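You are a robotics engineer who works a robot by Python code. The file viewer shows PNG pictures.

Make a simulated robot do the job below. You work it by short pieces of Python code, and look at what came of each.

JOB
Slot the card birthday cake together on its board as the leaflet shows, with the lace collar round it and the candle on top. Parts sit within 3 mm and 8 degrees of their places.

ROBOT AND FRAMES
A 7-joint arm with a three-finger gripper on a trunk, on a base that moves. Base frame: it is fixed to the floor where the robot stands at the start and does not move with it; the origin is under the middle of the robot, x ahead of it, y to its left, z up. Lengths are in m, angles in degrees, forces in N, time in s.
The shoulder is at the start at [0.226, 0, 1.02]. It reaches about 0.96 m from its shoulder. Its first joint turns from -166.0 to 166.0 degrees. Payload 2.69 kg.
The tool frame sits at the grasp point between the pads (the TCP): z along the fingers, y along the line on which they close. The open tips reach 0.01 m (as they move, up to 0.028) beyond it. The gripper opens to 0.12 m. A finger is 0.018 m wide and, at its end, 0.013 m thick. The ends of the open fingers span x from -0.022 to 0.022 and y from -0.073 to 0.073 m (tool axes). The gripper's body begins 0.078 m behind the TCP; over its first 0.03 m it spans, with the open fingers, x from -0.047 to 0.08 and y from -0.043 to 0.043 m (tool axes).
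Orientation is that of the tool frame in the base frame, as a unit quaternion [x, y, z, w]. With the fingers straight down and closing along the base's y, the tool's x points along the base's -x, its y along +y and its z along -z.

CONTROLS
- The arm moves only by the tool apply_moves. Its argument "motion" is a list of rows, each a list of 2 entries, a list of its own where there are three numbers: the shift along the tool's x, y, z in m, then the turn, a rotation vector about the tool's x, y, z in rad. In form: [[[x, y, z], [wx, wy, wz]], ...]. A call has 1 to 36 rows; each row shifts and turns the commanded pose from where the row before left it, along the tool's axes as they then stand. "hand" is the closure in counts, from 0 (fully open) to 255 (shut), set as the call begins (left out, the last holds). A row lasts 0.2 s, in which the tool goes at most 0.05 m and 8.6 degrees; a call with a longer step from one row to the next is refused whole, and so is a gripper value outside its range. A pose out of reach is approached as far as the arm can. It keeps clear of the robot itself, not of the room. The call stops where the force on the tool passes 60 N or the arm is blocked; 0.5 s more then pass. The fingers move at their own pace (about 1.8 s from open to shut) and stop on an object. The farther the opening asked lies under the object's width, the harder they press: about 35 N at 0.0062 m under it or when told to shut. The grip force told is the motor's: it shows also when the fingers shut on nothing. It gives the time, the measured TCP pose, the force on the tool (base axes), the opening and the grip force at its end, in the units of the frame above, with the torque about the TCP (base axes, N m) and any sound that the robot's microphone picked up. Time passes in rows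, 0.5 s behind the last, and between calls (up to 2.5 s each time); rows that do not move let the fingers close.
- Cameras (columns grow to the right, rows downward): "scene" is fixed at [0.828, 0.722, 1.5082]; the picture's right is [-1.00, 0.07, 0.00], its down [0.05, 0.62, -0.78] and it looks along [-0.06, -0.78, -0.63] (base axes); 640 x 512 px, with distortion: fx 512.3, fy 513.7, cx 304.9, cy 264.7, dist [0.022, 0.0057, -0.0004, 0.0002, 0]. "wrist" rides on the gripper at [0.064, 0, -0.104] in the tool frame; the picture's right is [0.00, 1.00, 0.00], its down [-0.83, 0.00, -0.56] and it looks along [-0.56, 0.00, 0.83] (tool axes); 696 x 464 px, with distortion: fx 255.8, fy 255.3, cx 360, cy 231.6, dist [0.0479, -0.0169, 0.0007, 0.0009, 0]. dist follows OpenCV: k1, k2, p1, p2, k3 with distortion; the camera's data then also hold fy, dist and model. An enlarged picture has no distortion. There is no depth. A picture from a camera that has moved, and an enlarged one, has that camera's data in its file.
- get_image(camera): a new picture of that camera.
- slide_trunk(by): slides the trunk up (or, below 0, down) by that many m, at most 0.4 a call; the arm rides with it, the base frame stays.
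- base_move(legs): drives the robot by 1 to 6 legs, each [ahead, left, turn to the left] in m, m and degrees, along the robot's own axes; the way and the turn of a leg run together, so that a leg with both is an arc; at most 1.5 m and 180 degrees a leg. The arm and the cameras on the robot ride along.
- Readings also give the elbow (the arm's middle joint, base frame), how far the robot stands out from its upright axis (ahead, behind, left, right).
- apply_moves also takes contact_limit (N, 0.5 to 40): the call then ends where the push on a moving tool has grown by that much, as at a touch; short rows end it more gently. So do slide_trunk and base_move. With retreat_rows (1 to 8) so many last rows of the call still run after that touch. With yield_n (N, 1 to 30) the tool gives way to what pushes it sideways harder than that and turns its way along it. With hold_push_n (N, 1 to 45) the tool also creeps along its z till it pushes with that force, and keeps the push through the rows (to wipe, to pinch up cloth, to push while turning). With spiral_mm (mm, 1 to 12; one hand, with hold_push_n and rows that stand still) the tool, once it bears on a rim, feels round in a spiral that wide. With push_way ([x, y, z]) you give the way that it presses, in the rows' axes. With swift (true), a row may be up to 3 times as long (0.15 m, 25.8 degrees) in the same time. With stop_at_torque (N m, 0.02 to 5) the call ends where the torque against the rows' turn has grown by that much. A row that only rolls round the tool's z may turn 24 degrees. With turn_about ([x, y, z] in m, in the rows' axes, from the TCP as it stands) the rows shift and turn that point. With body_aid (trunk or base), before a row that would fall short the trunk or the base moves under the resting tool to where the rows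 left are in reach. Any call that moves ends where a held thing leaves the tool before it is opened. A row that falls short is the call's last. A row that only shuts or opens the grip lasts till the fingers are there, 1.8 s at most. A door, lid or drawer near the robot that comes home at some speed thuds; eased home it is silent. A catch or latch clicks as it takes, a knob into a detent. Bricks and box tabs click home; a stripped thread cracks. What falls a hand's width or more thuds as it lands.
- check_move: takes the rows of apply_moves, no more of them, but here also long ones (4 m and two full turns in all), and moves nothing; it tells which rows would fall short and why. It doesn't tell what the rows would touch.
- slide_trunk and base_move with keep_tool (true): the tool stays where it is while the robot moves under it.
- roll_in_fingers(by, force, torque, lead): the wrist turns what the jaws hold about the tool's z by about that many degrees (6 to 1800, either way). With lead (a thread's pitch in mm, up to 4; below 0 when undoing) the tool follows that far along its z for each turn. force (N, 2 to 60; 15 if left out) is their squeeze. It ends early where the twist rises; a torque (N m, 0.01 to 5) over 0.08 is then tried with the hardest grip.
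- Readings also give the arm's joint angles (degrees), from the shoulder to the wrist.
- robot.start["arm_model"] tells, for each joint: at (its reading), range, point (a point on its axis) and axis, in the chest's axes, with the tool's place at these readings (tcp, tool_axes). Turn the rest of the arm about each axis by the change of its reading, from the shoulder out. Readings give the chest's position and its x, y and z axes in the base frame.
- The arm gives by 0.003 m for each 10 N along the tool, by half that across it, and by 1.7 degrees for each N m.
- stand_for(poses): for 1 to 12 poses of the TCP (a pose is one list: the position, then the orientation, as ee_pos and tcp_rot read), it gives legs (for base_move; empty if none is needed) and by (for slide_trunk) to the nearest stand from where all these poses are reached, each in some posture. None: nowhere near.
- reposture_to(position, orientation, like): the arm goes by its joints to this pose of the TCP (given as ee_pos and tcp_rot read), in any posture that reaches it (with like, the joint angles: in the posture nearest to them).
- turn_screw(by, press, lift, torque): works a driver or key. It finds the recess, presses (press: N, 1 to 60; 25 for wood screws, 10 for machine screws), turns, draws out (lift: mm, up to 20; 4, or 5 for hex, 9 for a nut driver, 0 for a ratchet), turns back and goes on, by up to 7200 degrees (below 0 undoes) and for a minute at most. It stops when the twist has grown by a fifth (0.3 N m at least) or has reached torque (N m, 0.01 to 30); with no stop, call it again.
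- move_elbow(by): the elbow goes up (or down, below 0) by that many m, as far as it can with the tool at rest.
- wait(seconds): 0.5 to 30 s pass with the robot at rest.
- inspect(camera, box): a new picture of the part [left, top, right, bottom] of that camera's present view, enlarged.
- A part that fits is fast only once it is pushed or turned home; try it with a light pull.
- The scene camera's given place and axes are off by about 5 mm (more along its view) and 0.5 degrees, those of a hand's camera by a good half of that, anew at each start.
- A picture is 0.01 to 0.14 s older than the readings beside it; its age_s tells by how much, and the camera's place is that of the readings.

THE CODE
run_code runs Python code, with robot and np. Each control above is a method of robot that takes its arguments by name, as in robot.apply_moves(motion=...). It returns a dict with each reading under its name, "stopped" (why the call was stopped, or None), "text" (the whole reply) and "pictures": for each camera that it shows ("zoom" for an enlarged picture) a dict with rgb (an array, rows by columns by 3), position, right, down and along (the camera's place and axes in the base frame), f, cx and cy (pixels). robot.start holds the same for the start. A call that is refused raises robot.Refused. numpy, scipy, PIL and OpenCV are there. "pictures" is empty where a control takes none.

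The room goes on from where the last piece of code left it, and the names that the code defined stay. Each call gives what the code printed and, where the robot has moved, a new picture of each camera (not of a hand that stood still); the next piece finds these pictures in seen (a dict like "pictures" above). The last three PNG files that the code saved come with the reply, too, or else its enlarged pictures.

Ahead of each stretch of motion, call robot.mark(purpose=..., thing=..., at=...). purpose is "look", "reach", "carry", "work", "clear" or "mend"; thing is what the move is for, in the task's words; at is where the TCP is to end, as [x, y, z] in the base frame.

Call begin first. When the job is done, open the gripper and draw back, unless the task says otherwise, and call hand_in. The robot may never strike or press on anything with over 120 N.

Request:
begin()

```text
The code runs in /workdir/runs/start0.
time_s: 0.0
ee_pos: [0.4427, 0.2294, 1.0589]
tcp_rot: [0.001, 1.0, 0.0, 0.001]
contact_force: [0.2, -0.6, 0.5]
moment: [0.0, 0.01, 0.02]
finger_gap: 0.1201
grasp_force: 0.1
joint angles: [-113.0, 108.9, 52.9, 120.5, -127.1, -109.0, -20.4]
elbow: [0.1215, 0.318, 1.1574]
trunk travel left (down, up): [-0.597, 0.016]
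robot x, y, heading: [-0.0002, -0.0024, -0.2]
stands out: [0.491, 0.306, 0.393, 0.306]
chest position: [0.1263, 0.0001, 1.0196]
chest axes: [[1.0, 0.0, 0.0], [0.0, 1.0, 0.0], [0.0, 0.0, 1.0]]
at 0 s; pictures: scene, wrist
```

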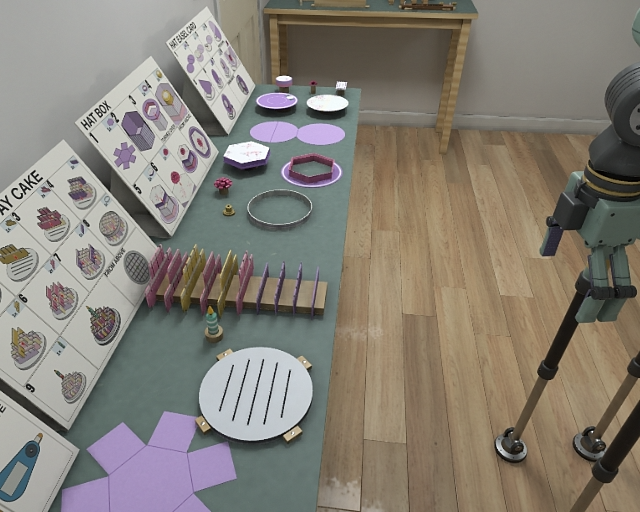

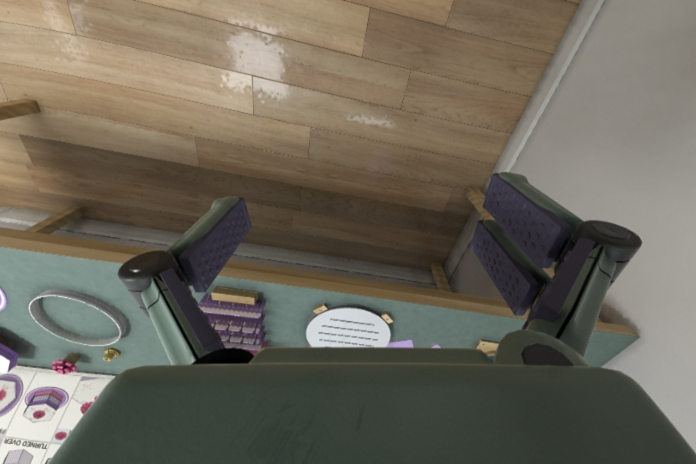

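```python
print(robot.start.keys())
print(robot.start['arm_model'])
for k,v in robot.start['pictures'].items():
    print(k,{a:b for a,b in v.items() if a!='rgb'})
r=robot.inspect(camera='scene',box=[0,130,170,290])
print(r['text'])
r=robot.inspect(camera='scene',box=[0,270,170,430])
r=robot.inspect(camera='scene',box=[135,225,335,355])
print({a:b for a,b in r['pictures']['zoom'].items() if a!='rgb'}, r['pictures']['zoom']['rgb'].shape)
```

```text
dict_keys(['stopped', 'text', 'time_s', 'ee_pos', 'tcp_rot', 'contact_force', 'moment', 'finger_gap', 'grasp_force', 'joint angles', 'elbow', 'trunk travel left (down, up)', 'robot x, y, heading', 'stands out', 'chest position', 'chest axes', 'pictures', 'arm_model'])
{'at': [-113.0, 108.92, 52.92, 120.54, -127.05, -109.04, -20.4], 'range': [[-164.0, 164.0], [-66.0, 124.0], [-147.0, 147.0], [2.0, 147.0], [-164.0, 164.0], [-115.0, 115.0], [-172.0, 172.0]], 'point': [[0.1, 0.0, 0.1], [0.1, 0.0, 0.0], [0.0601, 0.094, 0.035], [-0.0044, 0.3181, 0.1369], [0.101, 0.309, 0.1945], [0.3179, 0.2285, 0.2745], [0.3179, 0.2284, 0.2045]], 'axis': [[0.0, 0.0, -1.0], [0.9205, 0.3907, 0.0], [-0.3696, 0.8708, 0.3243], [0.4539, 0.4737, -0.7547], [0.8861, -0.3291, 0.3264], [-0.3483, -0.9374, 0.0006], [-0.0001, -0.0006, -1.0]], 'slides': [False, False, False, False, False, False, False], 'tcp': [0.3179, 0.2284, 0.0391], 'tool_axes': [[-1.0, -0.0002, 0.0001], [-0.0002, 1.0, -0.0006], [-0.0001, -0.0006, -1.0]]}
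scene {'position': array([0.828 , 0.722 , 1.5082]), 'right': array([-0.9972,  0.075 ,  0.    ]), 'down': array([ 0.047 ,  0.6248, -0.7793]), 'along': array([-0.0584, -0.7771, -0.6266]), 'f': 512.3, 'cx': 304.9, 'cy': 264.7, 'fy': 513.7, 'dist': array([ 0.022 ,  0.0057, -0.0004,  0.0002,  0.    ]), 'model': 'radial', 'age_s': 0.026}
wrist {'position': array([0.379 , 0.2285, 1.162 ]), 'right': array([-3.5e-03,  1.0e+00,  1.0e-04]), 'down': array([0.831 , 0.0029, 0.5564]), 'along': array([ 0.5564,  0.0021, -0.831 ]), 'f': 255.8, 'cx': 360.0, 'cy': 231.6, 'fy': 255.3, 'dist': array([ 0.0479, -0.0169,  0.0007,  0.0009,  0.    ]), 'model': 'radial', 'age_s': 0.026}
3.22 times; it has an f, cx and cy of its own
{'position': array([0.828 , 0.722 , 1.5082]), 'right': array([-0.9972,  0.075 ,  0.    ]), 'down': array([ 0.047 ,  0.6248, -0.7793]), 'along': array([-0.0584, -0.7771, -0.6266]), 'f': 1642.6, 'cx': 543.4, 'cy': 175.0, 'age_s': 0.026} (512, 640, 3)
at 0 s; pictures: 002_zoom.png, 003_zoom.png, 004_zoom.png
```

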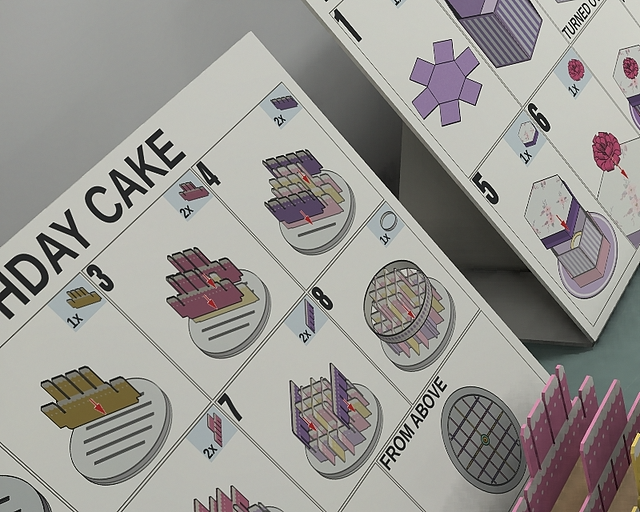

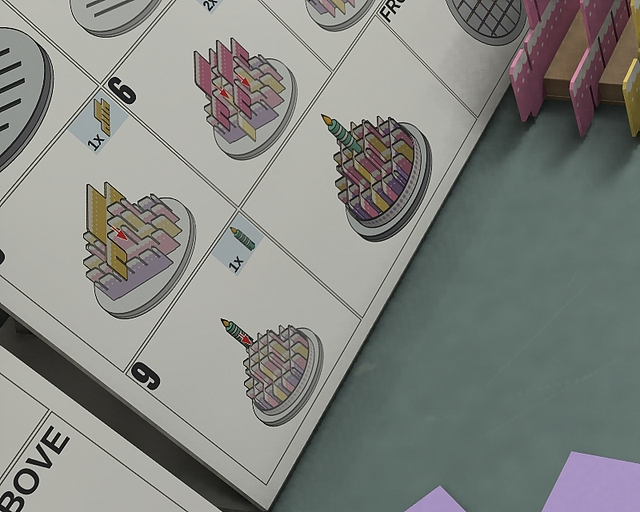

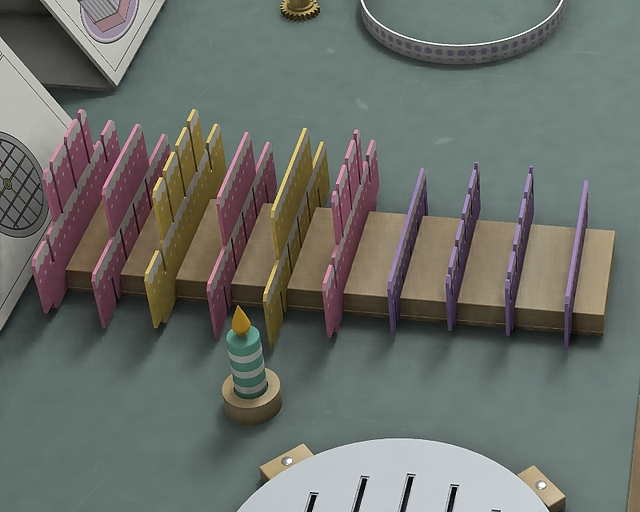

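```python
r=robot.inspect(camera='scene',box=[140,235,245,319]); z1=r['pictures']['zoom']
r=robot.inspect(camera='scene',box=[228,240,333,324]); z2=r['pictures']['zoom']
r=robot.inspect(camera='scene',box=[185,335,325,447]); z3=r['pictures']['zoom']
```

```text
at 0 s; pictures: 005_zoom.png, 006_zoom.png, 007_zoom.png
```

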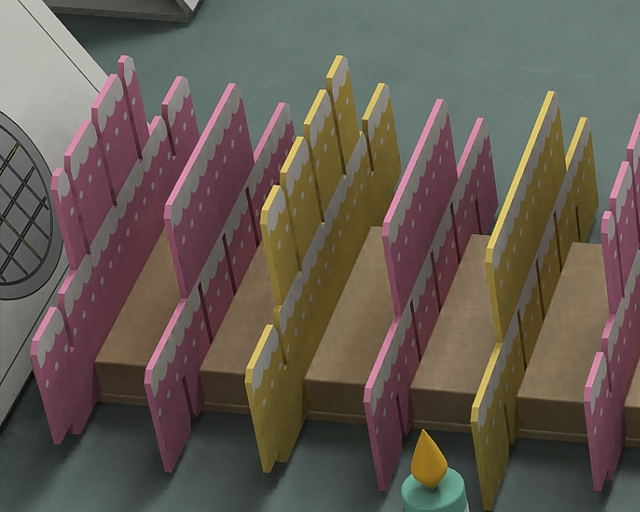

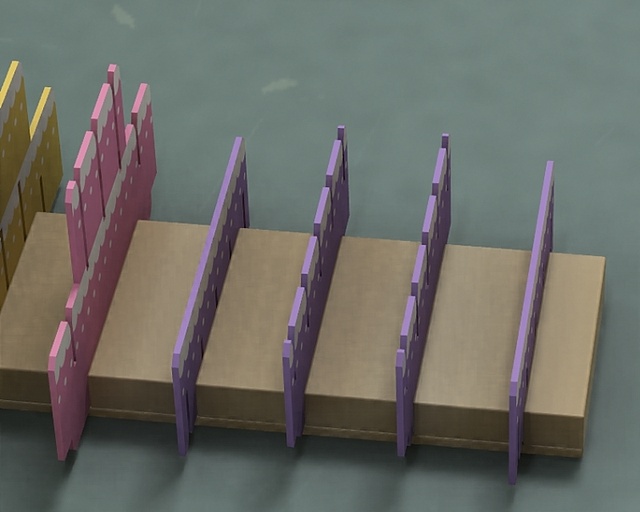

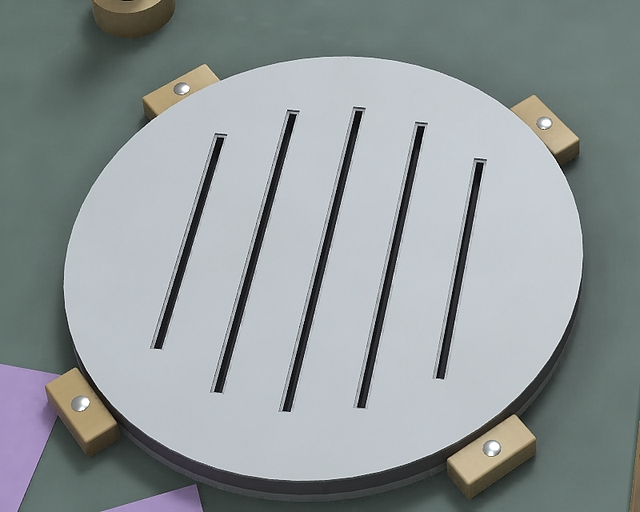

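```python
r=robot.inspect(camera='scene',box=[0,195,105,290])
r=robot.inspect(camera='scene',box=[55,155,160,290])
r=robot.inspect(camera='scene',box=[40,295,145,410])
```

```text
at 0 s; pictures: 008_zoom.png, 009_zoom.png, 010_zoom.png
```

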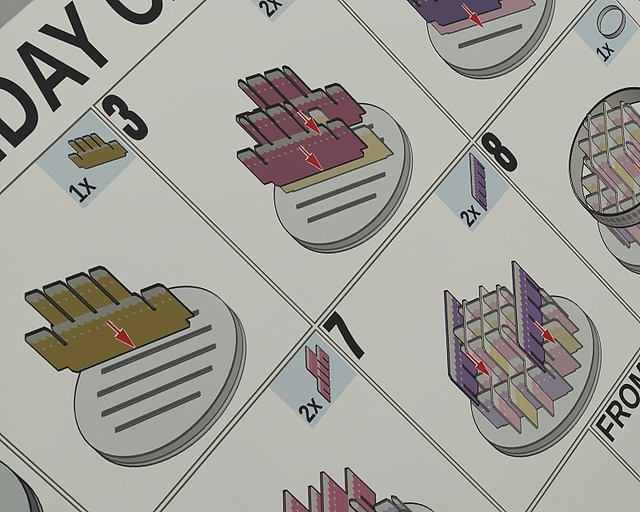

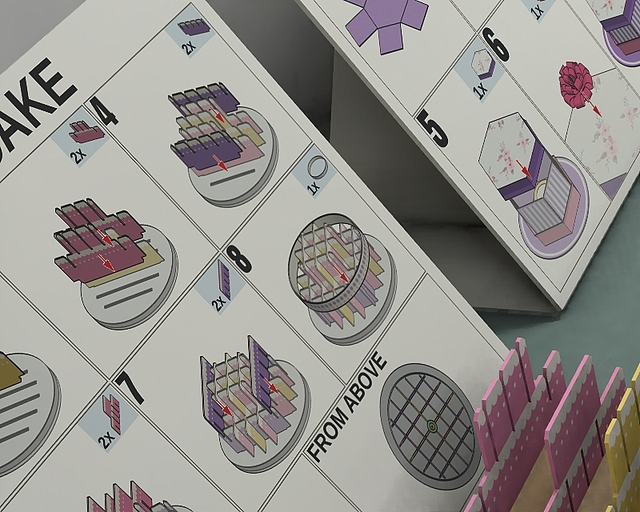

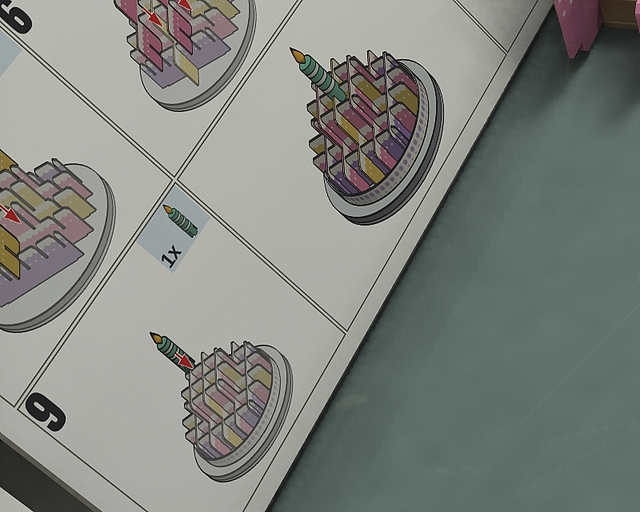

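```python
r=robot.inspect(camera='scene',box=[210,160,330,256]); z4=r['pictures']['zoom']
r=robot.inspect(camera='wrist',box=[180,260,420,380]); w1=r['pictures']['zoom']
r=robot.inspect(camera='wrist',box=[0,260,180,380]); w2=r['pictures']['zoom']
```

```text
at 0 s; pictures: 011_zoom.png, 012_zoom.png, 013_zoom.png
```

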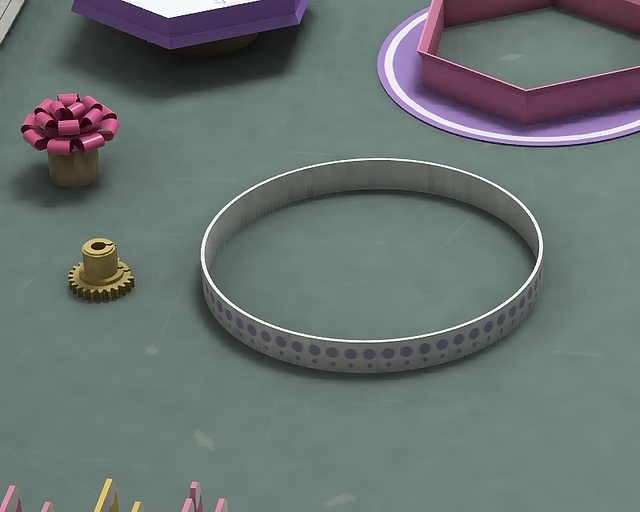

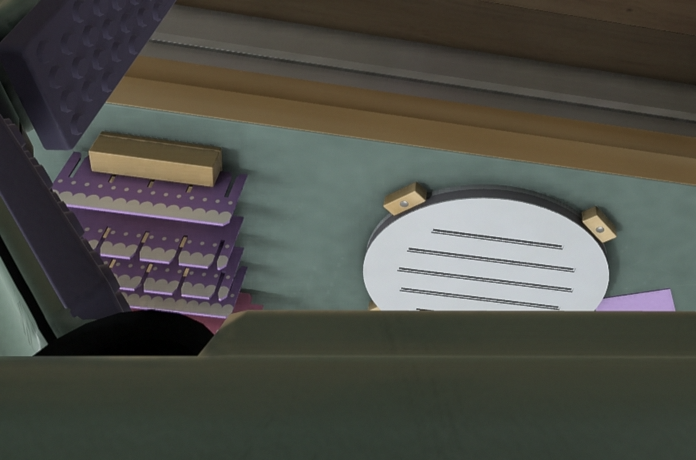

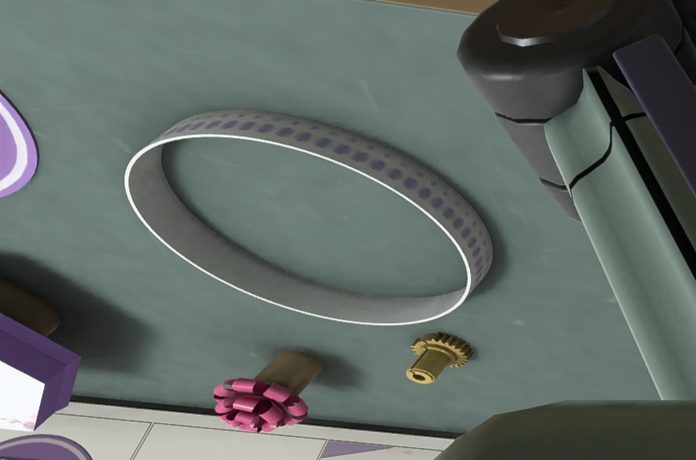

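```python
import cv2
from scipy.spatial.transform import Rotation as Rot
from scipy.optimize import least_squares
from PIL import Image, ImageDraw
np.set_printoptions(precision=4,suppress=True,linewidth=160)
def camR(c):
    R=np.array([c['right'],c['down'],c['along']],float).T
    u,s,vt=np.linalg.svd(R); return u@vt
def ray(c,u,v):
    fx=c['f']; fy=c.get('fy',fx)
    if c.get('dist') is not None:
        K=np.array([[fx,0,c['cx']],[0,fy,c['cy']],[0,0,1]])
        p=cv2.undistortPoints(np.array([[[u,v]]],float),K,np.array(c['dist'],float))[0,0]
        d=np.array([p[0],p[1],1])
    else: d=np.array([(u-c['cx'])/fx,(v-c['cy'])/fy,1])
    d=camR(c)@d
    return np.array(c['position'],float),d/np.linalg.norm(d)
def proj(c,P):
    P=np.atleast_2d(np.array(P,float)); q=(P-np.array(c['position']))@camR(c)
    fx=c['f']; fy=c.get('fy',fx)
    x=q[:,0]/q[:,2]; y=q[:,1]/q[:,2]
    if c.get('dist') is not None:
        k1,k2,p1,p2,k3=c['dist']; r2=x*x+y*y; f=1+k1*r2+k2*r2**2+k3*r2**3
        x,y=x*f+2*p1*x*y+p2*(r2+2*x*x), y*f+p1*(r2+2*y*y)+2*p2*x*y
    return np.stack([fx*x+c['cx'],fy*y+c['cy']],1)
def onz(c,u,v,z):
    o,d=ray(c,u,v); return o+d*(z-o[2])/d[2]
def tri(*obs):
    A=np.zeros((3,3));b=np.zeros(3);rs=[ray(*o) for o in obs]
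    for o,d in rs:
        M=np.eye(3)-np.outer(d,d);A+=M;b+=M@o
    p=np.linalg.solve(A,b)
    return p,[float(np.linalg.norm(np.cross(p-o,d))) for o,d in rs]
print(tri((z3,544,123),(w1,404,203)))
print(tri((z3,492,448),(w1,598,227)))
print(tri((z3,481,160),(w1,433,231)))
print(tri((z3,440,378),(w1,562,247)))
print(tri((z3,421,124),(w1,409,250)))
print(tri((z3,361,408),(w1,574,270)))
print(tri((z3,359,109),(w1,399,269)))
print(tri((z3,286,411),(w1,571,290)))
print(tri((z2,550,162),(w1,62,207)))
print(tri((z2,514,383),(w1,229,225)))
print(tri((z2,605,257),(w1,89,150)))
print(tri((z2,586,417),(w1,215,168)))
print(tri((z2,582,456),(w1,222,149)))
```

```text
(array([0.7852, 0.1505, 0.8331]), [0.0031326469203760616, 0.0031326469203761917])
(array([0.8123, 0.2821, 0.8299]), [0.0019292160879082402, 0.0019292160879082864])
(array([0.8096, 0.1687, 0.8365]), [0.002947148865612852, 0.002947148865612698])
(array([0.8282, 0.2576, 0.8345]), [0.0021240017688941275, 0.002124001768894125])
(array([0.8308, 0.1505, 0.8364]), [0.0032659913343886654, 0.0032659913343888116])
(array([0.8547, 0.267 , 0.8343]), [0.0021639065350018147, 0.002163906535001887])
(array([0.8535, 0.1414, 0.8358]), [0.003489016398237278, 0.003489016398237395])
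(array([0.8795, 0.266 , 0.8337]), [0.0021566868184272952, 0.002156686818427403])
(array([ 0.7429, -0.0453,  0.8745]), [0.0069416589692237775, 0.006941658969223625])
(array([0.7625, 0.0493, 0.8702]), [0.005079758259718481, 0.0050797582597184275])
(array([ 0.7256, -0.0364,  0.8439]), [0.0047510973843164946, 0.004751097384316422])
(array([0.7394, 0.0382, 0.8452]), [0.0042857199156426705, 0.004285719915642666])
(array([0.7402, 0.0372, 0.8284]), [0.0038278104531362773, 0.0038278104531361524])
at 0 s; pictures: none, as the robot has not moved
```

```python
S0=robot.start['pictures']['scene']; W0=robot.start['pictures']['wrist']
for n,(u,v,z) in dict(edge1=(361,90,.822),edge2=(318,505,.822),collar=(280,205,.84),candle=(214,337,.822),leafL=(70,429,.822),leafR=(163,255,.822),foot1=(511,447,0.02),foot2=(590,443,0.02)).items():
    print(n,onz(S0,u,v,z))
r=robot.inspect(camera='scene',box=[500,160,640,330]); g1=r['pictures']['zoom']
r=robot.inspect(camera='scene',box=[180,297,250,353]); z5=r['pictures']['zoom']
r=robot.inspect(camera='scene',box=[100,240,165,292]); z6=r['pictures']['zoom']
```

```text
edge1 [ 0.4812 -1.1347  0.822 ]
edge2 [0.7851 0.3862 0.822 ]
collar [ 0.8088 -0.3417  0.84  ]
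candle [0.9445 0.0672 0.822 ]
leafL [1.1503 0.2411 0.822 ]
leafR [ 1.0707 -0.1859  0.822 ]
foot1 [ 0.1011 -0.1477  0.02  ]
foot2 [-0.1561 -0.1449  0.02  ]
at 0 s; pictures: 014_zoom.png, 015_zoom.png, 016_zoom.png
```

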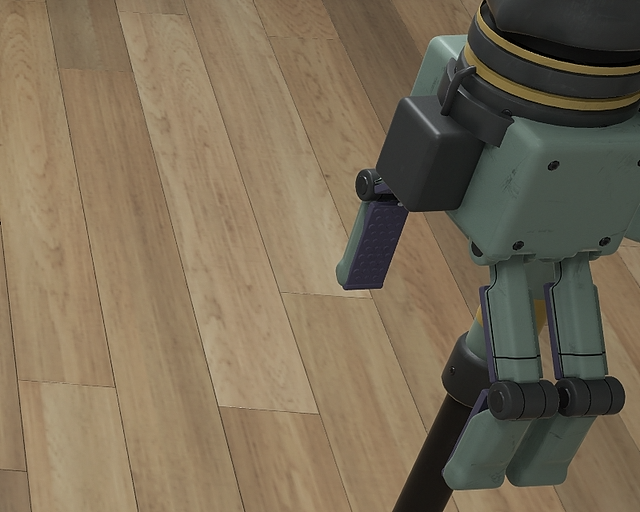

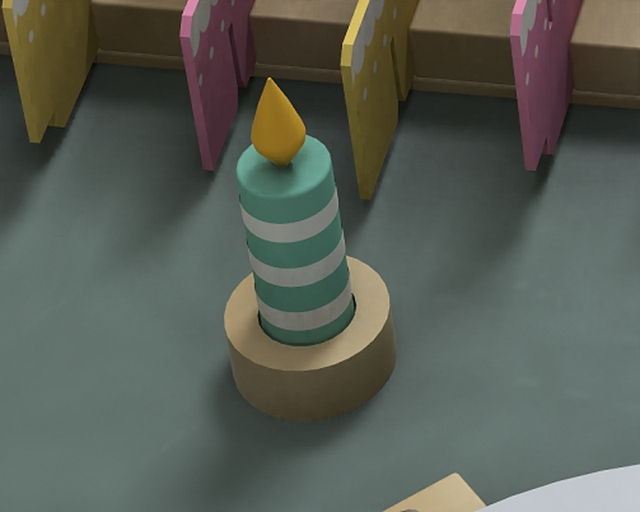

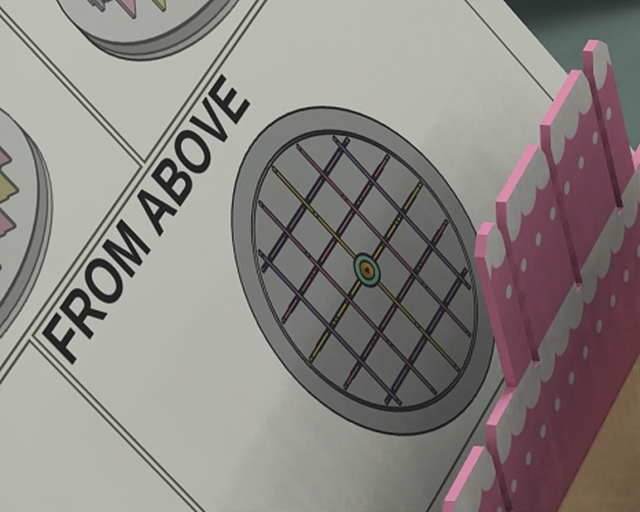

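```python
r=robot.inspect(camera='scene',box=[45,324,80,352])
r=robot.inspect(camera='scene',box=[48,362,94,405])
r=robot.inspect(camera='scene',box=[78,300,128,350])
```

```text
at 0 s; pictures: 017_zoom.png, 018_zoom.png, 019_zoom.png
```

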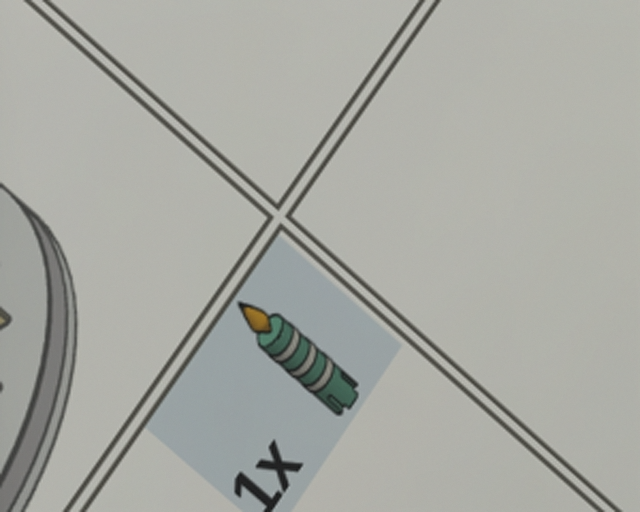

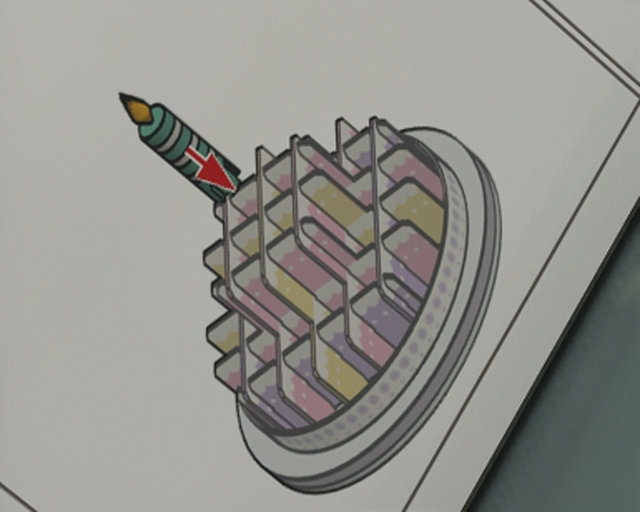

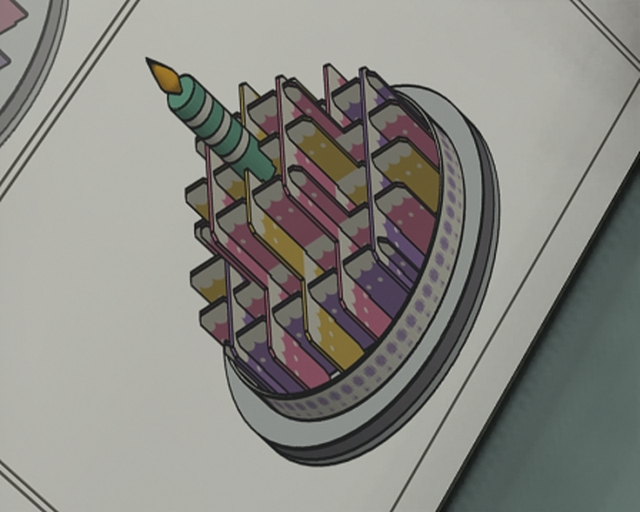

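```python
# rack top corners
for n,(c,u,v) in dict(a=(z2,605,257),b=(z2,586,417),c=(z1,100,361),d=(z1,372,227)).items(): print(n,onz(c,u,v,0.845))
# purple tops
for n,(p,q) in dict(k0=((550,162),(514,383)),k1=((446,135),(400.5,351)),k2=((341.5,127),(287.5,342)),k3=((239.5,138),(176.5,355))).items():
    a=onz(z2,*p,0.872);b=onz(z2,*q,0.872);print(n,a,b,(a+b)/2,np.linalg.norm(a-b),np.degrees(np.arctan2(*(b-a)[:2])))
for zt in (0.90,0.91):
  for n,(c,p,q) in dict(k4=(z2,(113,66),(72,182)),k5=(z1,(552,92),(490,250)),k6=(z1,(442,100),(388,223)),k7=(z1,(340,56),(265,211)),k8=(z1,(234,84),(170,207)),k9=(z1,(126,56),(56,170))).items():
    a=onz(c,*p,zt);b=onz(c,*q,zt);print(n,a,b,(a+b)/2,np.linalg.norm(a-b),np.degrees(np.arctan2(*(b-a)[:2])))
for p,q in (((481,160),(440,378)),((421,124),(361,408)),((359,109),(286,411)),((293,111),(217,392)),((221,134),(156,348))):
    a=onz(z3,*p,0.835);b=onz(z3,*q,0.835);print(a,b,(a+b)/2,np.linalg.norm(a-b),np.degrees(np.arctan2(*(b-a)[:2])))
def Rtool(yaw):  # yaw deg about base z from start orientation
    return Rot.from_euler('z',yaw,degrees=True)*Rot.from_quat([0,1,0,0])
qa=list(Rtool(78.5).as_quat()); qb=list(Rtool(-11.5).as_quat())
poses=[[0.755,0.0,0.88]+qa,[1.05,-0.06,0.92]+qa,[1.05,-0.06,1.02]+qa,[0.867,0.204,0.89]+qa,[0.867,0.204,1.02]+qb,[0.867,0.26,0.89]+qb,[0.81,-0.27,0.85]+qb,[0.74,-0.33,0.85]+qa]
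print(robot.stand_for(poses=poses))
```

```text
a [ 0.7261 -0.0422  0.845 ]
b [0.7401 0.032  0.845 ]
c [ 1.0579 -0.0316  0.845 ]
d [ 0.9778 -0.092   0.845 ]
k0 [ 0.7429 -0.0592  0.872 ] [0.7635 0.044  0.872 ] [ 0.7532 -0.0076  0.872 ] 0.1052514835952155 11.30350407718105
k1 [ 0.7754 -0.0758  0.872 ] [0.7963 0.0274 0.872 ] [ 0.7859 -0.0242  0.872 ] 0.10524490368105341 11.455242881523114
k2 [ 0.8093 -0.0825  0.872 ] [0.8301 0.0208 0.872 ] [ 0.8197 -0.0309  0.872 ] 0.10542715325175403 11.379286962050957
k3 [ 0.8428 -0.0792  0.872 ] [0.8636 0.0241 0.872 ] [ 0.8532 -0.0276  0.872 ] 0.10542794780484227 11.359747753131739
k4 [ 0.8821 -0.0842  0.9   ] [ 0.8938 -0.0261  0.9   ] [ 0.8879 -0.0552  0.9   ] 0.059260947709564415 11.441188179982
k5 [ 0.9133 -0.0888  0.9   ] [ 0.9289 -0.0108  0.9   ] [ 0.9211 -0.0498  0.9   ] 0.07947676809121457 11.383761088909486
k6 [ 0.9482 -0.0871  0.9   ] [ 0.9606 -0.0261  0.9   ] [ 0.9544 -0.0566  0.9   ] 0.06233145735721902 11.47819128000084
k7 [ 0.983  -0.1135  0.9   ] [ 0.9987 -0.0347  0.9   ] [ 0.9908 -0.0741  0.9   ] 0.0803349625061873 11.28122893490213
k8 [ 1.0157 -0.1007  0.9   ] [ 1.0279 -0.0388  0.9   ] [ 1.0218 -0.0698  0.9   ] 0.06310341530735457 11.221984391955724
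k9 [ 1.0526 -0.1187  0.9   ] [ 1.0658 -0.0599  0.9   ] [ 1.0592 -0.0893  0.9   ] 0.060244398402214454 12.645692602575378
k4 [ 0.8812 -0.071   0.91  ] [ 0.8927 -0.0138  0.91  ] [ 0.887  -0.0424  0.91  ] 0.05828658158477708 11.441188179982065
k5 [ 0.9119 -0.0754  0.91  ] [0.9273 0.0012 0.91  ] [ 0.9196 -0.0371  0.91  ] 0.07817001425873822 11.383761088909415
k6 [ 0.9463 -0.0738  0.91  ] [ 0.9585 -0.0138  0.91  ] [ 0.9524 -0.0438  0.91  ] 0.061306606035988906 11.478191280000742
k7 [ 0.9804 -0.0997  0.91  ] [ 0.9959 -0.0223  0.91  ] [ 0.9881 -0.061   0.91  ] 0.07901409827556927 11.281228934902051
k8 [ 1.0126 -0.0872  0.91  ] [ 1.0247 -0.0263  0.91  ] [ 1.0186 -0.0568  0.91  ] 0.06206587148447799 11.221984391955843
k9 [ 1.0489 -0.1049  0.91  ] [ 1.0618 -0.0471  0.91  ] [ 1.0554 -0.076   0.91  ] 0.05925386242059276 12.645692602575338
[0.8106 0.1639 0.835 ] [0.8291 0.2556 0.835 ] [0.8198 0.2097 0.835 ] 0.09349478360469941 11.458023271296815
[0.8318 0.1453 0.835 ] [0.8556 0.2651 0.835 ] [0.8437 0.2052 0.835 ] 0.12220034674118398 11.218809708908818
[0.8547 0.1363 0.835 ] [0.8803 0.2644 0.835 ] [0.8675 0.2004 0.835 ] 0.13066561912263758 11.318213170574705
[0.8793 0.1354 0.835 ] [0.9033 0.2554 0.835 ] [0.8913 0.1954 0.835 ] 0.12236860080785304 11.33778578778334
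[0.9057 0.1445 0.835 ] [0.9245 0.2365 0.835 ] [0.9151 0.1905 0.835 ] 0.09391221315809005 11.563650249139007
{'stopped': None, 'text': 'legs: [[0.3, -0.15, 0.0]]\nby: 0.0', 'legs': [[0.3, -0.15, 0.0]], 'by': 0.0, 'pictures': {}}
at 0 s; pictures: scene, wrist
```

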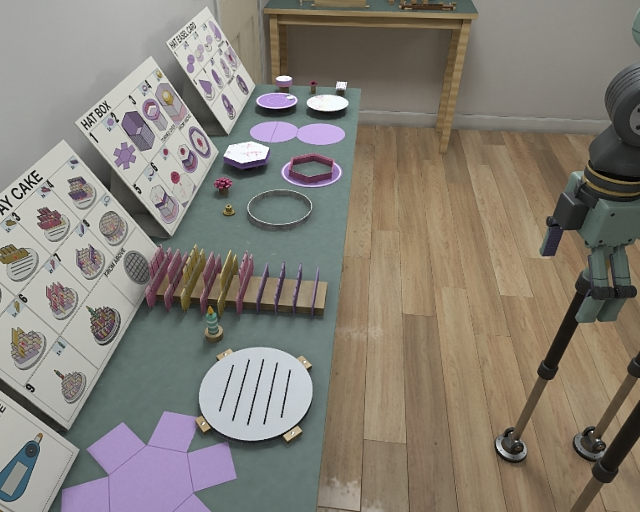

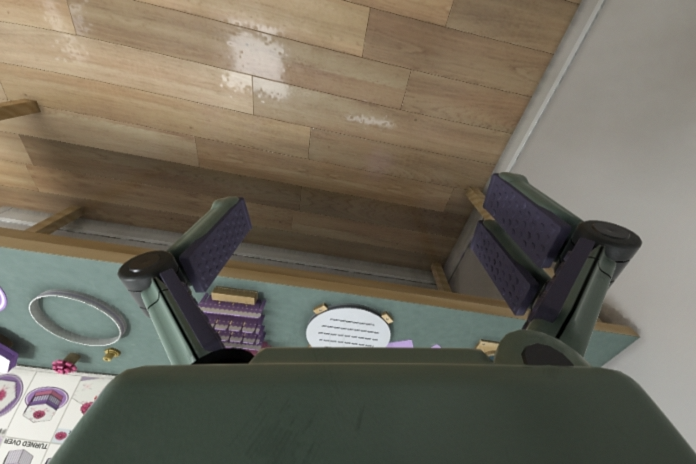

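```python
AM=robot.start['arm_model']
q0=np.array(AM['at']); PT=np.array(AM['point']); AX=np.array(AM['axis']); RG=np.array(AM['range'])
def fk(q):
    R=np.eye(3);t=np.zeros(3);pts=[]
    for i in range(7):
        pts.append(R@PT[i]+t)
        Ri=Rot.from_rotvec(AX[i]/np.linalg.norm(AX[i])*np.radians(q[i]-q0[i])).as_matrix()
        t=t+R@(PT[i]-Ri@PT[i]);R=R@Ri
    return R@np.array(AM['tcp'])+t,R@np.array(AM['tool_axes']).T,np.array(pts)
print(np.linalg.norm(PT[3]-PT[1]),np.linalg.norm(PT[5]-PT[3]))
def ik(p,Rt,qs):
    def f(q):
        a,R,_=fk(q)
        return np.r_[(a-p)*1000,np.degrees(Rot.from_matrix(R@Rt.as_matrix().T).as_rotvec())*3,(q-qs)*0.01]
    s=least_squares(f,np.clip(qs,RG[:,0]+3.1,RG[:,1]-3.1),bounds=(RG[:,0]+3,RG[:,1]-3))
    return s.x,np.linalg.norm(s.fun[:6])
for bx,by in ((0.22,-0.05),(0.25,-0.15),(0.3,-0.15)):
    print(bx,by); ch=np.array([0.1263+bx,by,1.0196]); q=q0.copy(); pp=np.array(AM['tcp']); yy=0
    for p,y in (([0.99,-0.07,0.92],78.6),([0.867,0.2,0.90],78.6),([1.055,-0.08,1.0],78.6),([1.055,-0.08,0.91],78.6),([0.786,-0.02,0.88],78.6),([0.753,-0.01,0.88],78.6),([0.867,0.25,0.88],-11.4),([0.867,0.2,1.0],-11.4),([0.82,-0.27,0.855],-11.4)):
        p=np.array(p)-ch
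        for s in np.linspace(0,1,6)[1:]:
            q,e=ik(pp+(p-pp)*s,Rtool(yy+(y-yy)*s),q)
        pp=p;yy=y
        print(np.round(q),round(e,1),fk(q)[2][3]+ch)
```

```text
0.3617023361826683 0.3617170302874887
0.22 -0.05
[ -44.  118.   98.   90. -118.  -83. -120.] 0.0 [0.7016 0.1464 1.1841]
[ -84.  116.   94.  103. -115.  -81.  -95.] 0.0 [0.5143 0.2688 1.1764]
[ -31.  119.   99.   64. -120.  -95. -111.] 0.0 [0.7368 0.0851 1.1875]
[ -33.  113.  102.   72. -116.  -86. -114.] 0.0 [0.7442 0.1047 1.1542]
[ -76.  121.   85.  133. -116.  -73. -132.] 0.0 [0.5524 0.2403 1.2075]
[ -83.  121.   82.  138. -117.  -73. -132.] 0.0 [0.5192 0.2498 1.2083]
[ -86.  103.   87.   98. -103.  -91.   -1.] 0.0 [0.5085 0.2967 1.1016]
[ -83.  112.   77.   96. -114.  -99.   -6.] 0.0 [0.5204 0.2739 1.1626]
[ -29.  114.   94.  116. -111.  -76.  -73.] 0.0 [0.7516 0.0769 1.1663]
0.25 -0.15
[ -58.  119.   97.   95. -119.  -82. -112.] 0.0 [0.673  0.1003 1.1914]
[ -91.  115.   96.   95. -114.  -83.  -80.] 0.0 [0.5073 0.179  1.1668]
[ -46.  121.   97.   73. -121.  -93. -104.] 0.0 [0.7191 0.049  1.1993]
[ -47.  115.  101.   80. -117.  -84. -108.] 0.0 [0.7255 0.0675 1.166 ]
[ -95.  121.   85.  133. -116.  -73. -115.] 0.0 [0.4856 0.1602 1.2054]
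[-102.  120.   82.  138. -116.  -73. -113.] 0.0 [0.4462 0.1602 1.2031]
[ -90.  103.   89.   88. -103.  -91.   14.] 0.0 [0.5088 0.2009 1.1011]
[ -90.  112.   80.   88. -112. -100.    9.] 0.0 [0.5133 0.1804 1.1621]
[ -48.  118.   91.  130. -112.  -72.  -66.] 0.0 [0.7152 0.0615 1.1899]
0.3 -0.15
[ -66.  121.   93.  106. -119.  -80. -115.] 0.0 [0.685  0.1185 1.2027]
[ -99.  114.   92.  103. -113.  -83.  -81.] 0.0 [0.5073 0.18   1.1666]
[ -55.  121.   90.   86. -121.  -92. -110.] 0.0 [0.733  0.0818 1.2049]
[ -55.  115.   96.   93. -115.  -84. -113.] 0.0 [0.7415 0.0986 1.1704]
[-103.  115.   78.  141. -115.  -77. -116.] 0.0 [0.4862 0.1718 1.1799]
[-107.  103.   74.  144. -112.  -89. -117.] 3.9 [0.4566 0.1924 1.113 ]
[-98.  95.  80.  96. -96. -99.  12.] 0.0 [0.5125 0.2096 1.0558]
[ -96.  104.   71.   96. -107. -107.    6.] 0.0 [0.5244 0.1977 1.1193]
[ -50.  111.   84.  138. -109.  -78.  -76.] 0.0 [0.7686 0.0822 1.1545]
at 0 s; pictures: none, as the robot has not moved
```

```python
robot.mark(purpose='reach',thing='yellow card with slots on top',at=[0.99,-0.068,0.915])
last=robot.base_move(legs=[[0.21,-0.05,0]])
print(last['text'])
```

```text
time_s: 2.0
ee_pos: [0.6561, 0.1766, 1.0587]
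tcp_rot: [0.001, 1.0, 0.0, 0.0]
contact_force: [-0.2, 0.1, 0.8]
moment: [-0.03, 0.05, -0.01]
finger_gap: 0.1201
grasp_force: 0.1
joint angles: [-113.0, 108.9, 52.9, 120.5, -127.1, -109.0, -20.4]
elbow: [0.3345, 0.2711, 1.1569]
trunk travel left (down, up): [-0.597, 0.016]
robot x, y, heading: [0.2112, -0.0517, -0.0]
stands out: [0.491, 0.306, 0.393, 0.306]
chest position: [0.3352, -0.0512, 1.0193]
chest axes: [[1.0, -0.0031, -0.0002], [0.0031, 1.0, 0.0], [0.0002, 0.0, 1.0]]
at 2 s; pictures: scene, wrist
```

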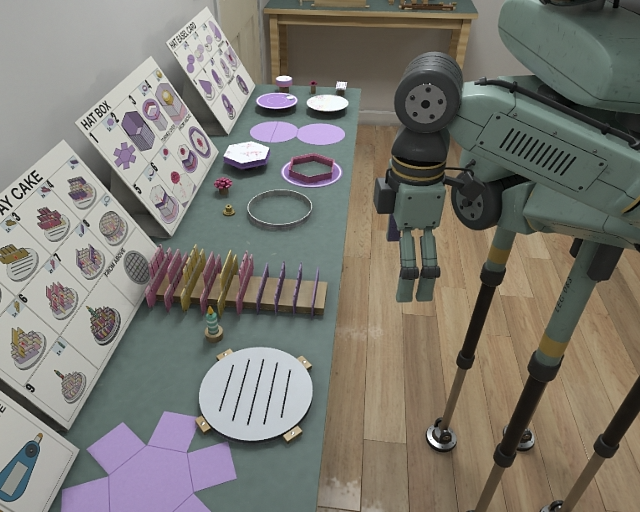

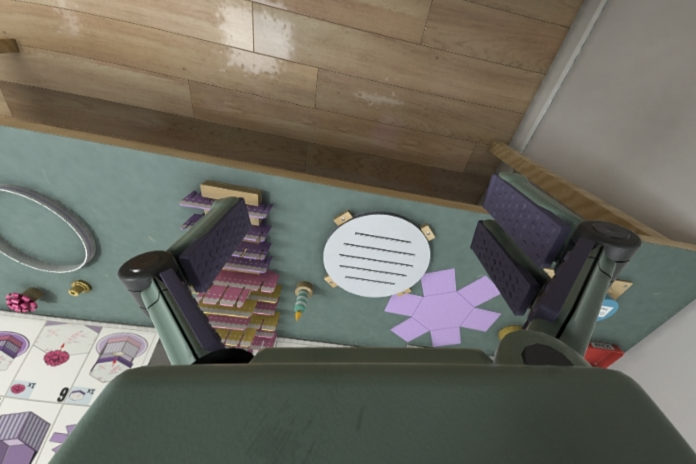

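```python
import copy
LOG=[]
def zoom(cam,box,name=None):
    r=robot.inspect(camera=cam,box=[int(b) for b in box]); z=dict(r['pictures']['zoom']); z['cam']=cam
    z['ee']=np.array(last['ee_pos']); z['rot']=np.array(last['tcp_rot']); z['t']=last['time_s']
    LOG.append(z); return z
for z in (z1,z2,z3,z4,z5,z6,g1): z['cam']='scene'
for z in (w1,w2): z['cam']='wrist'; z['ee']=np.array(robot.start['ee_pos']); z['rot']=np.array(robot.start['tcp_rot']); z['t']=0
w3=zoom('wrist',[300,203,456,307])
w4=zoom('wrist',[170,175,290,255])
w5=zoom('wrist',[180,260,324,356])
```

```text
at 2 s; pictures: 024_zoom.png, 025_zoom.png, 026_zoom.png
```

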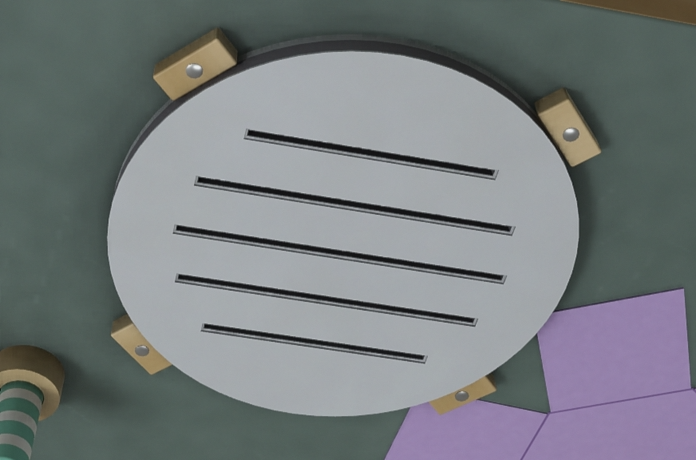

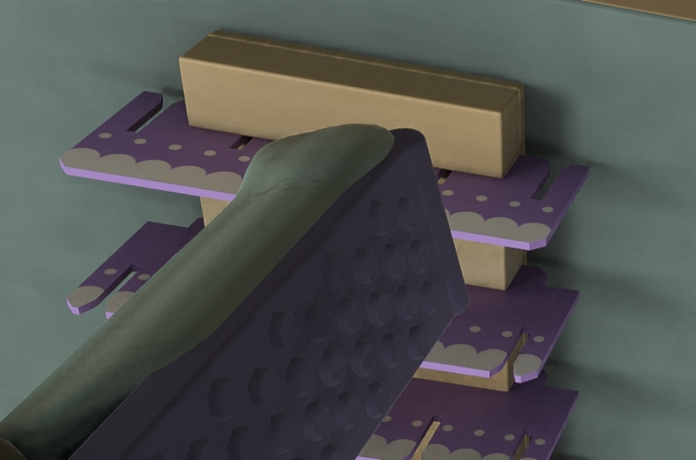

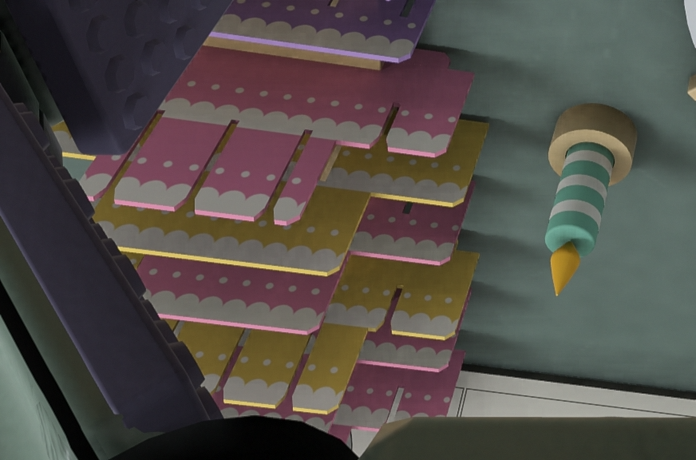

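```python
TH=np.radians(11.35); U=np.array([np.cos(TH),-np.sin(TH),0]); V=np.array([np.sin(TH),np.cos(TH),0]); Z=np.array([0,0,1.])
def uvz(P): P=np.array(P); return np.stack([P@U,P@V,P@Z],-1)
def xyz(u,v,z): return u*U+v*V+z*Z
def onplane(c,px,n,d):
    o,r=ray(c,*px); return o+r*(d-o@n)/(r@n)
print('leaflet top',uvz(onplane(S0,(63,139),V,0.028)))
CMD=dict(p=np.array(last['ee_pos']),R=Rot.from_quat(last['tcp_rot']))
def rows_from(poses):
    p,R=CMD['p'],CMD['R'];rows=[]
    for pn,Rn in poses:
        rows.append([list(map(float,R.inv().apply(pn-p))),list(map(float,(R.inv()*Rn).as_rotvec()))]);p,R=pn,Rn
    return rows
def plan(wps,R1=None,vmax=0.042,acc=0.014,blend=0.03,rot_span=(0,1),wmax=8.0):
    """smooth path through waypoints, corners rounded; the turn is spread over rot_span of the way"""
    P=[CMD['p']]+[np.array(w,float) for w in wps]; R0=CMD['R']; R1=R0 if R1 is None else R1
    pts=[P[0]]
    for i in range(1,len(P)-1):
        a,b,c=P[i-1],P[i],P[i+1]
        la,lc=np.linalg.norm(b-a),np.linalg.norm(c-b)
        s=b+(a-b)/la*min(blend,la*0.5);e=b+(c-b)/lc*min(blend,lc*0.5)
        for t in np.linspace(0,1,12): pts.append((1-t)**2*s+2*t*(1-t)*b+t*t*e)
    pts.append(P[-1]);pts=np.array(pts)
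    sl=np.r_[0,np.cumsum(np.linalg.norm(np.diff(pts,axis=0),axis=1)+1e-9)];L=sl[-1]
    rv=(R0.inv()*R1).as_rotvec();ang=np.degrees(np.linalg.norm(rv))
    s=np.linspace(0,L,400);ds=s[1]
    fr=np.clip((s/L-rot_span[0])/(rot_span[1]-rot_span[0]),0,1); fr=0.5*fr+0.5*(3*fr**2-2*fr**3)
    vl=np.minimum(vmax,wmax/np.maximum(np.gradient(fr*ang,ds),1e-9))
    vl[0]=vl[-1]=min(vl.min(),acc*0.3)
    for i in range(1,400): vl[i]=min(vl[i],np.sqrt(vl[i-1]**2+2*acc*ds))
    for i in range(398,-1,-1): vl[i]=min(vl[i],np.sqrt(vl[i+1]**2+2*acc*ds))
    T=np.r_[0,np.cumsum(ds/((vl[1:]+vl[:-1])/2))];n=int(np.ceil(T[-1]))
    out=[]
    for t in np.linspace(0,T[-1],n+1)[1:]:
        si=np.interp(t,T,s)
        out.append((np.array([np.interp(si,sl,pts[:,k]) for k in range(3)]),R0*Rot.from_rotvec(rv*np.interp(si,s,fr))))
    return out
def yaw_tilt(R):
    return (R*Rot.from_quat([0,1,0,0]).inv()).as_euler('zyx',degrees=True)
def report():
    print('t',last['time_s'],'stopped',last['stopped'],'| uvz',uvz(last['ee_pos'])*1000,'cmd',uvz(CMD['p'])*1000,'| ypr',np.round(yaw_tilt(Rot.from_quat(last['tcp_rot'])),2),'| F(uvz)',np.round(uvz(last['contact_force']),1),'M',np.round(uvz(last['moment']),2),'gap',last['finger_gap'],'grip',last['grasp_force'])
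    for l in last['text'].split('\n'):
        if l.split(':')[0] not in ('time_s','ee_pos','tcp_rot','contact_force','moment','finger_gap','grasp_force','elbow','trunk travel left (down, up)','robot x, y, heading','stands out','chest position','chest axes'): print('   ',l)
def run(poses,**kw):
    global last
    rows=rows_from(poses)
    last=robot.apply_moves(motion=rows,**kw)
    if last['stopped']: CMD['p']=np.array(last['ee_pos']);CMD['R']=Rot.from_quat(last['tcp_rot'])
    else: CMD['p'],CMD['R']=poses[-1]
    report(); return last
RA=Rtool(90-11.35); RB=Rtool(-11.35)
print(uvz([0.9895,-0.0675,0.905]))
ps=plan([xyz(0.9835,0.1285,0.975)],RA)
print(len(ps),robot.check_move(motion=rows_from(ps))['text'])
run(ps,hand=212)
```

```text
leaflet top [1.2335 0.028  1.0831]
[0.9834 0.1286 0.905 ]
14 every row is in reach
t 5.2 stopped None | uvz [981.1584 127.691  974.8   ] cmd [983.5 128.5 975. ] | ypr [78.72  0.23  0.1 ] | F(uvz) [0.1 1.1 0.2] M [ 0.01 -0.01 -0.01] gap 0.0199 grip 0.0
    joint angles: [-43.1, 112.9, 86.5, 83.5, -112.5, -95.9, -121.2]
    joints allow a turn about the tool's z of: [290.0, -50.0]
at 5 s; pictures: scene, wrist
```

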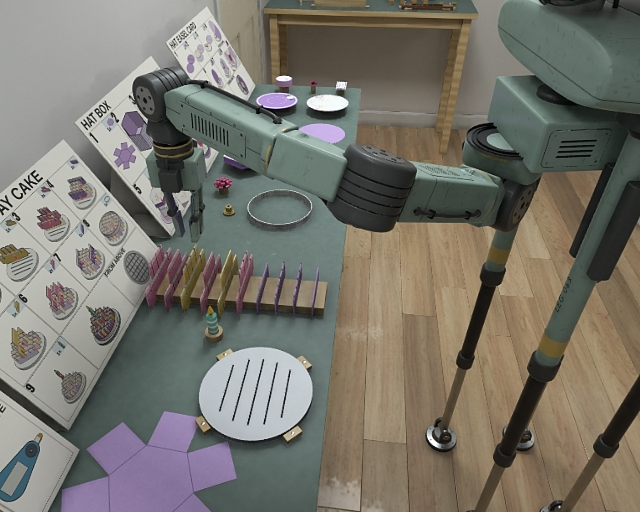

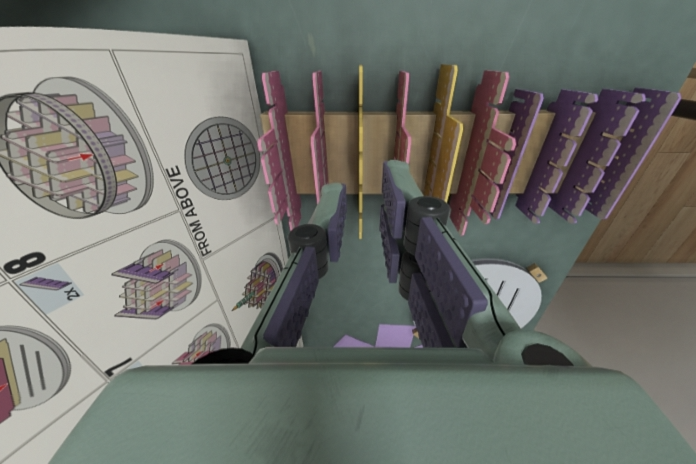

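```python
W1=dict(seen['wrist'])
w6=zoom('wrist',[240,55,528,247])
w7=zoom('wrist',[440,60,696,230])
w8=zoom('wrist',[290,150,440,250])
print(last['ee_pos'],last['tcp_rot'],w6['position'],w6['along'],W1['position'])
```

```text
[0.9871, -0.0679, 0.9748] [-0.634, 0.773, 0.002, -0.001] [ 0.9752 -0.1303  1.0781] [ 0.103   0.5484 -0.8299] [ 0.9752 -0.1303  1.0781]
at 5 s; pictures: 030_zoom.png, 031_zoom.png, 032_zoom.png
```

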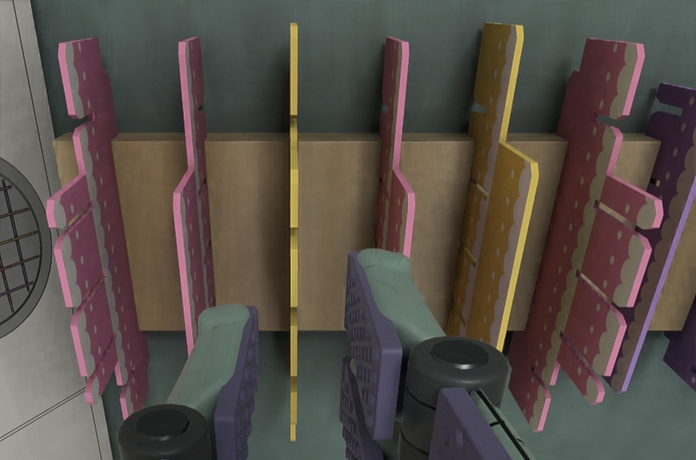

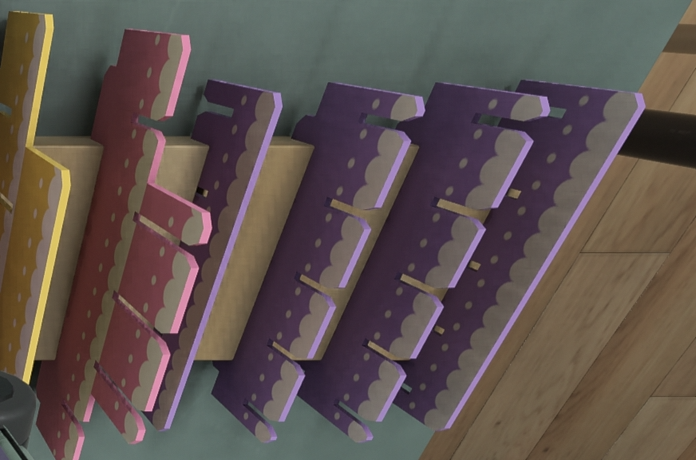

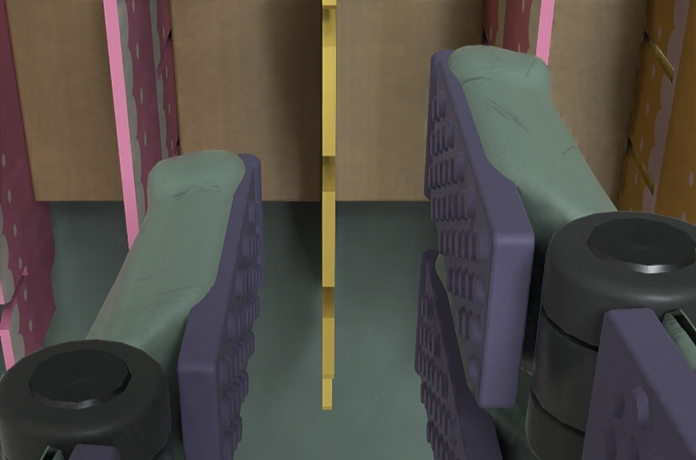

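```python
g2=zoom('scene',[135,165,240,249])
w9=zoom('wrist',[460,245,580,325])
w10=zoom('wrist',[0,60,300,260])
```

```text
at 5 s; pictures: 033_zoom.png, 034_zoom.png, 035_zoom.png
```

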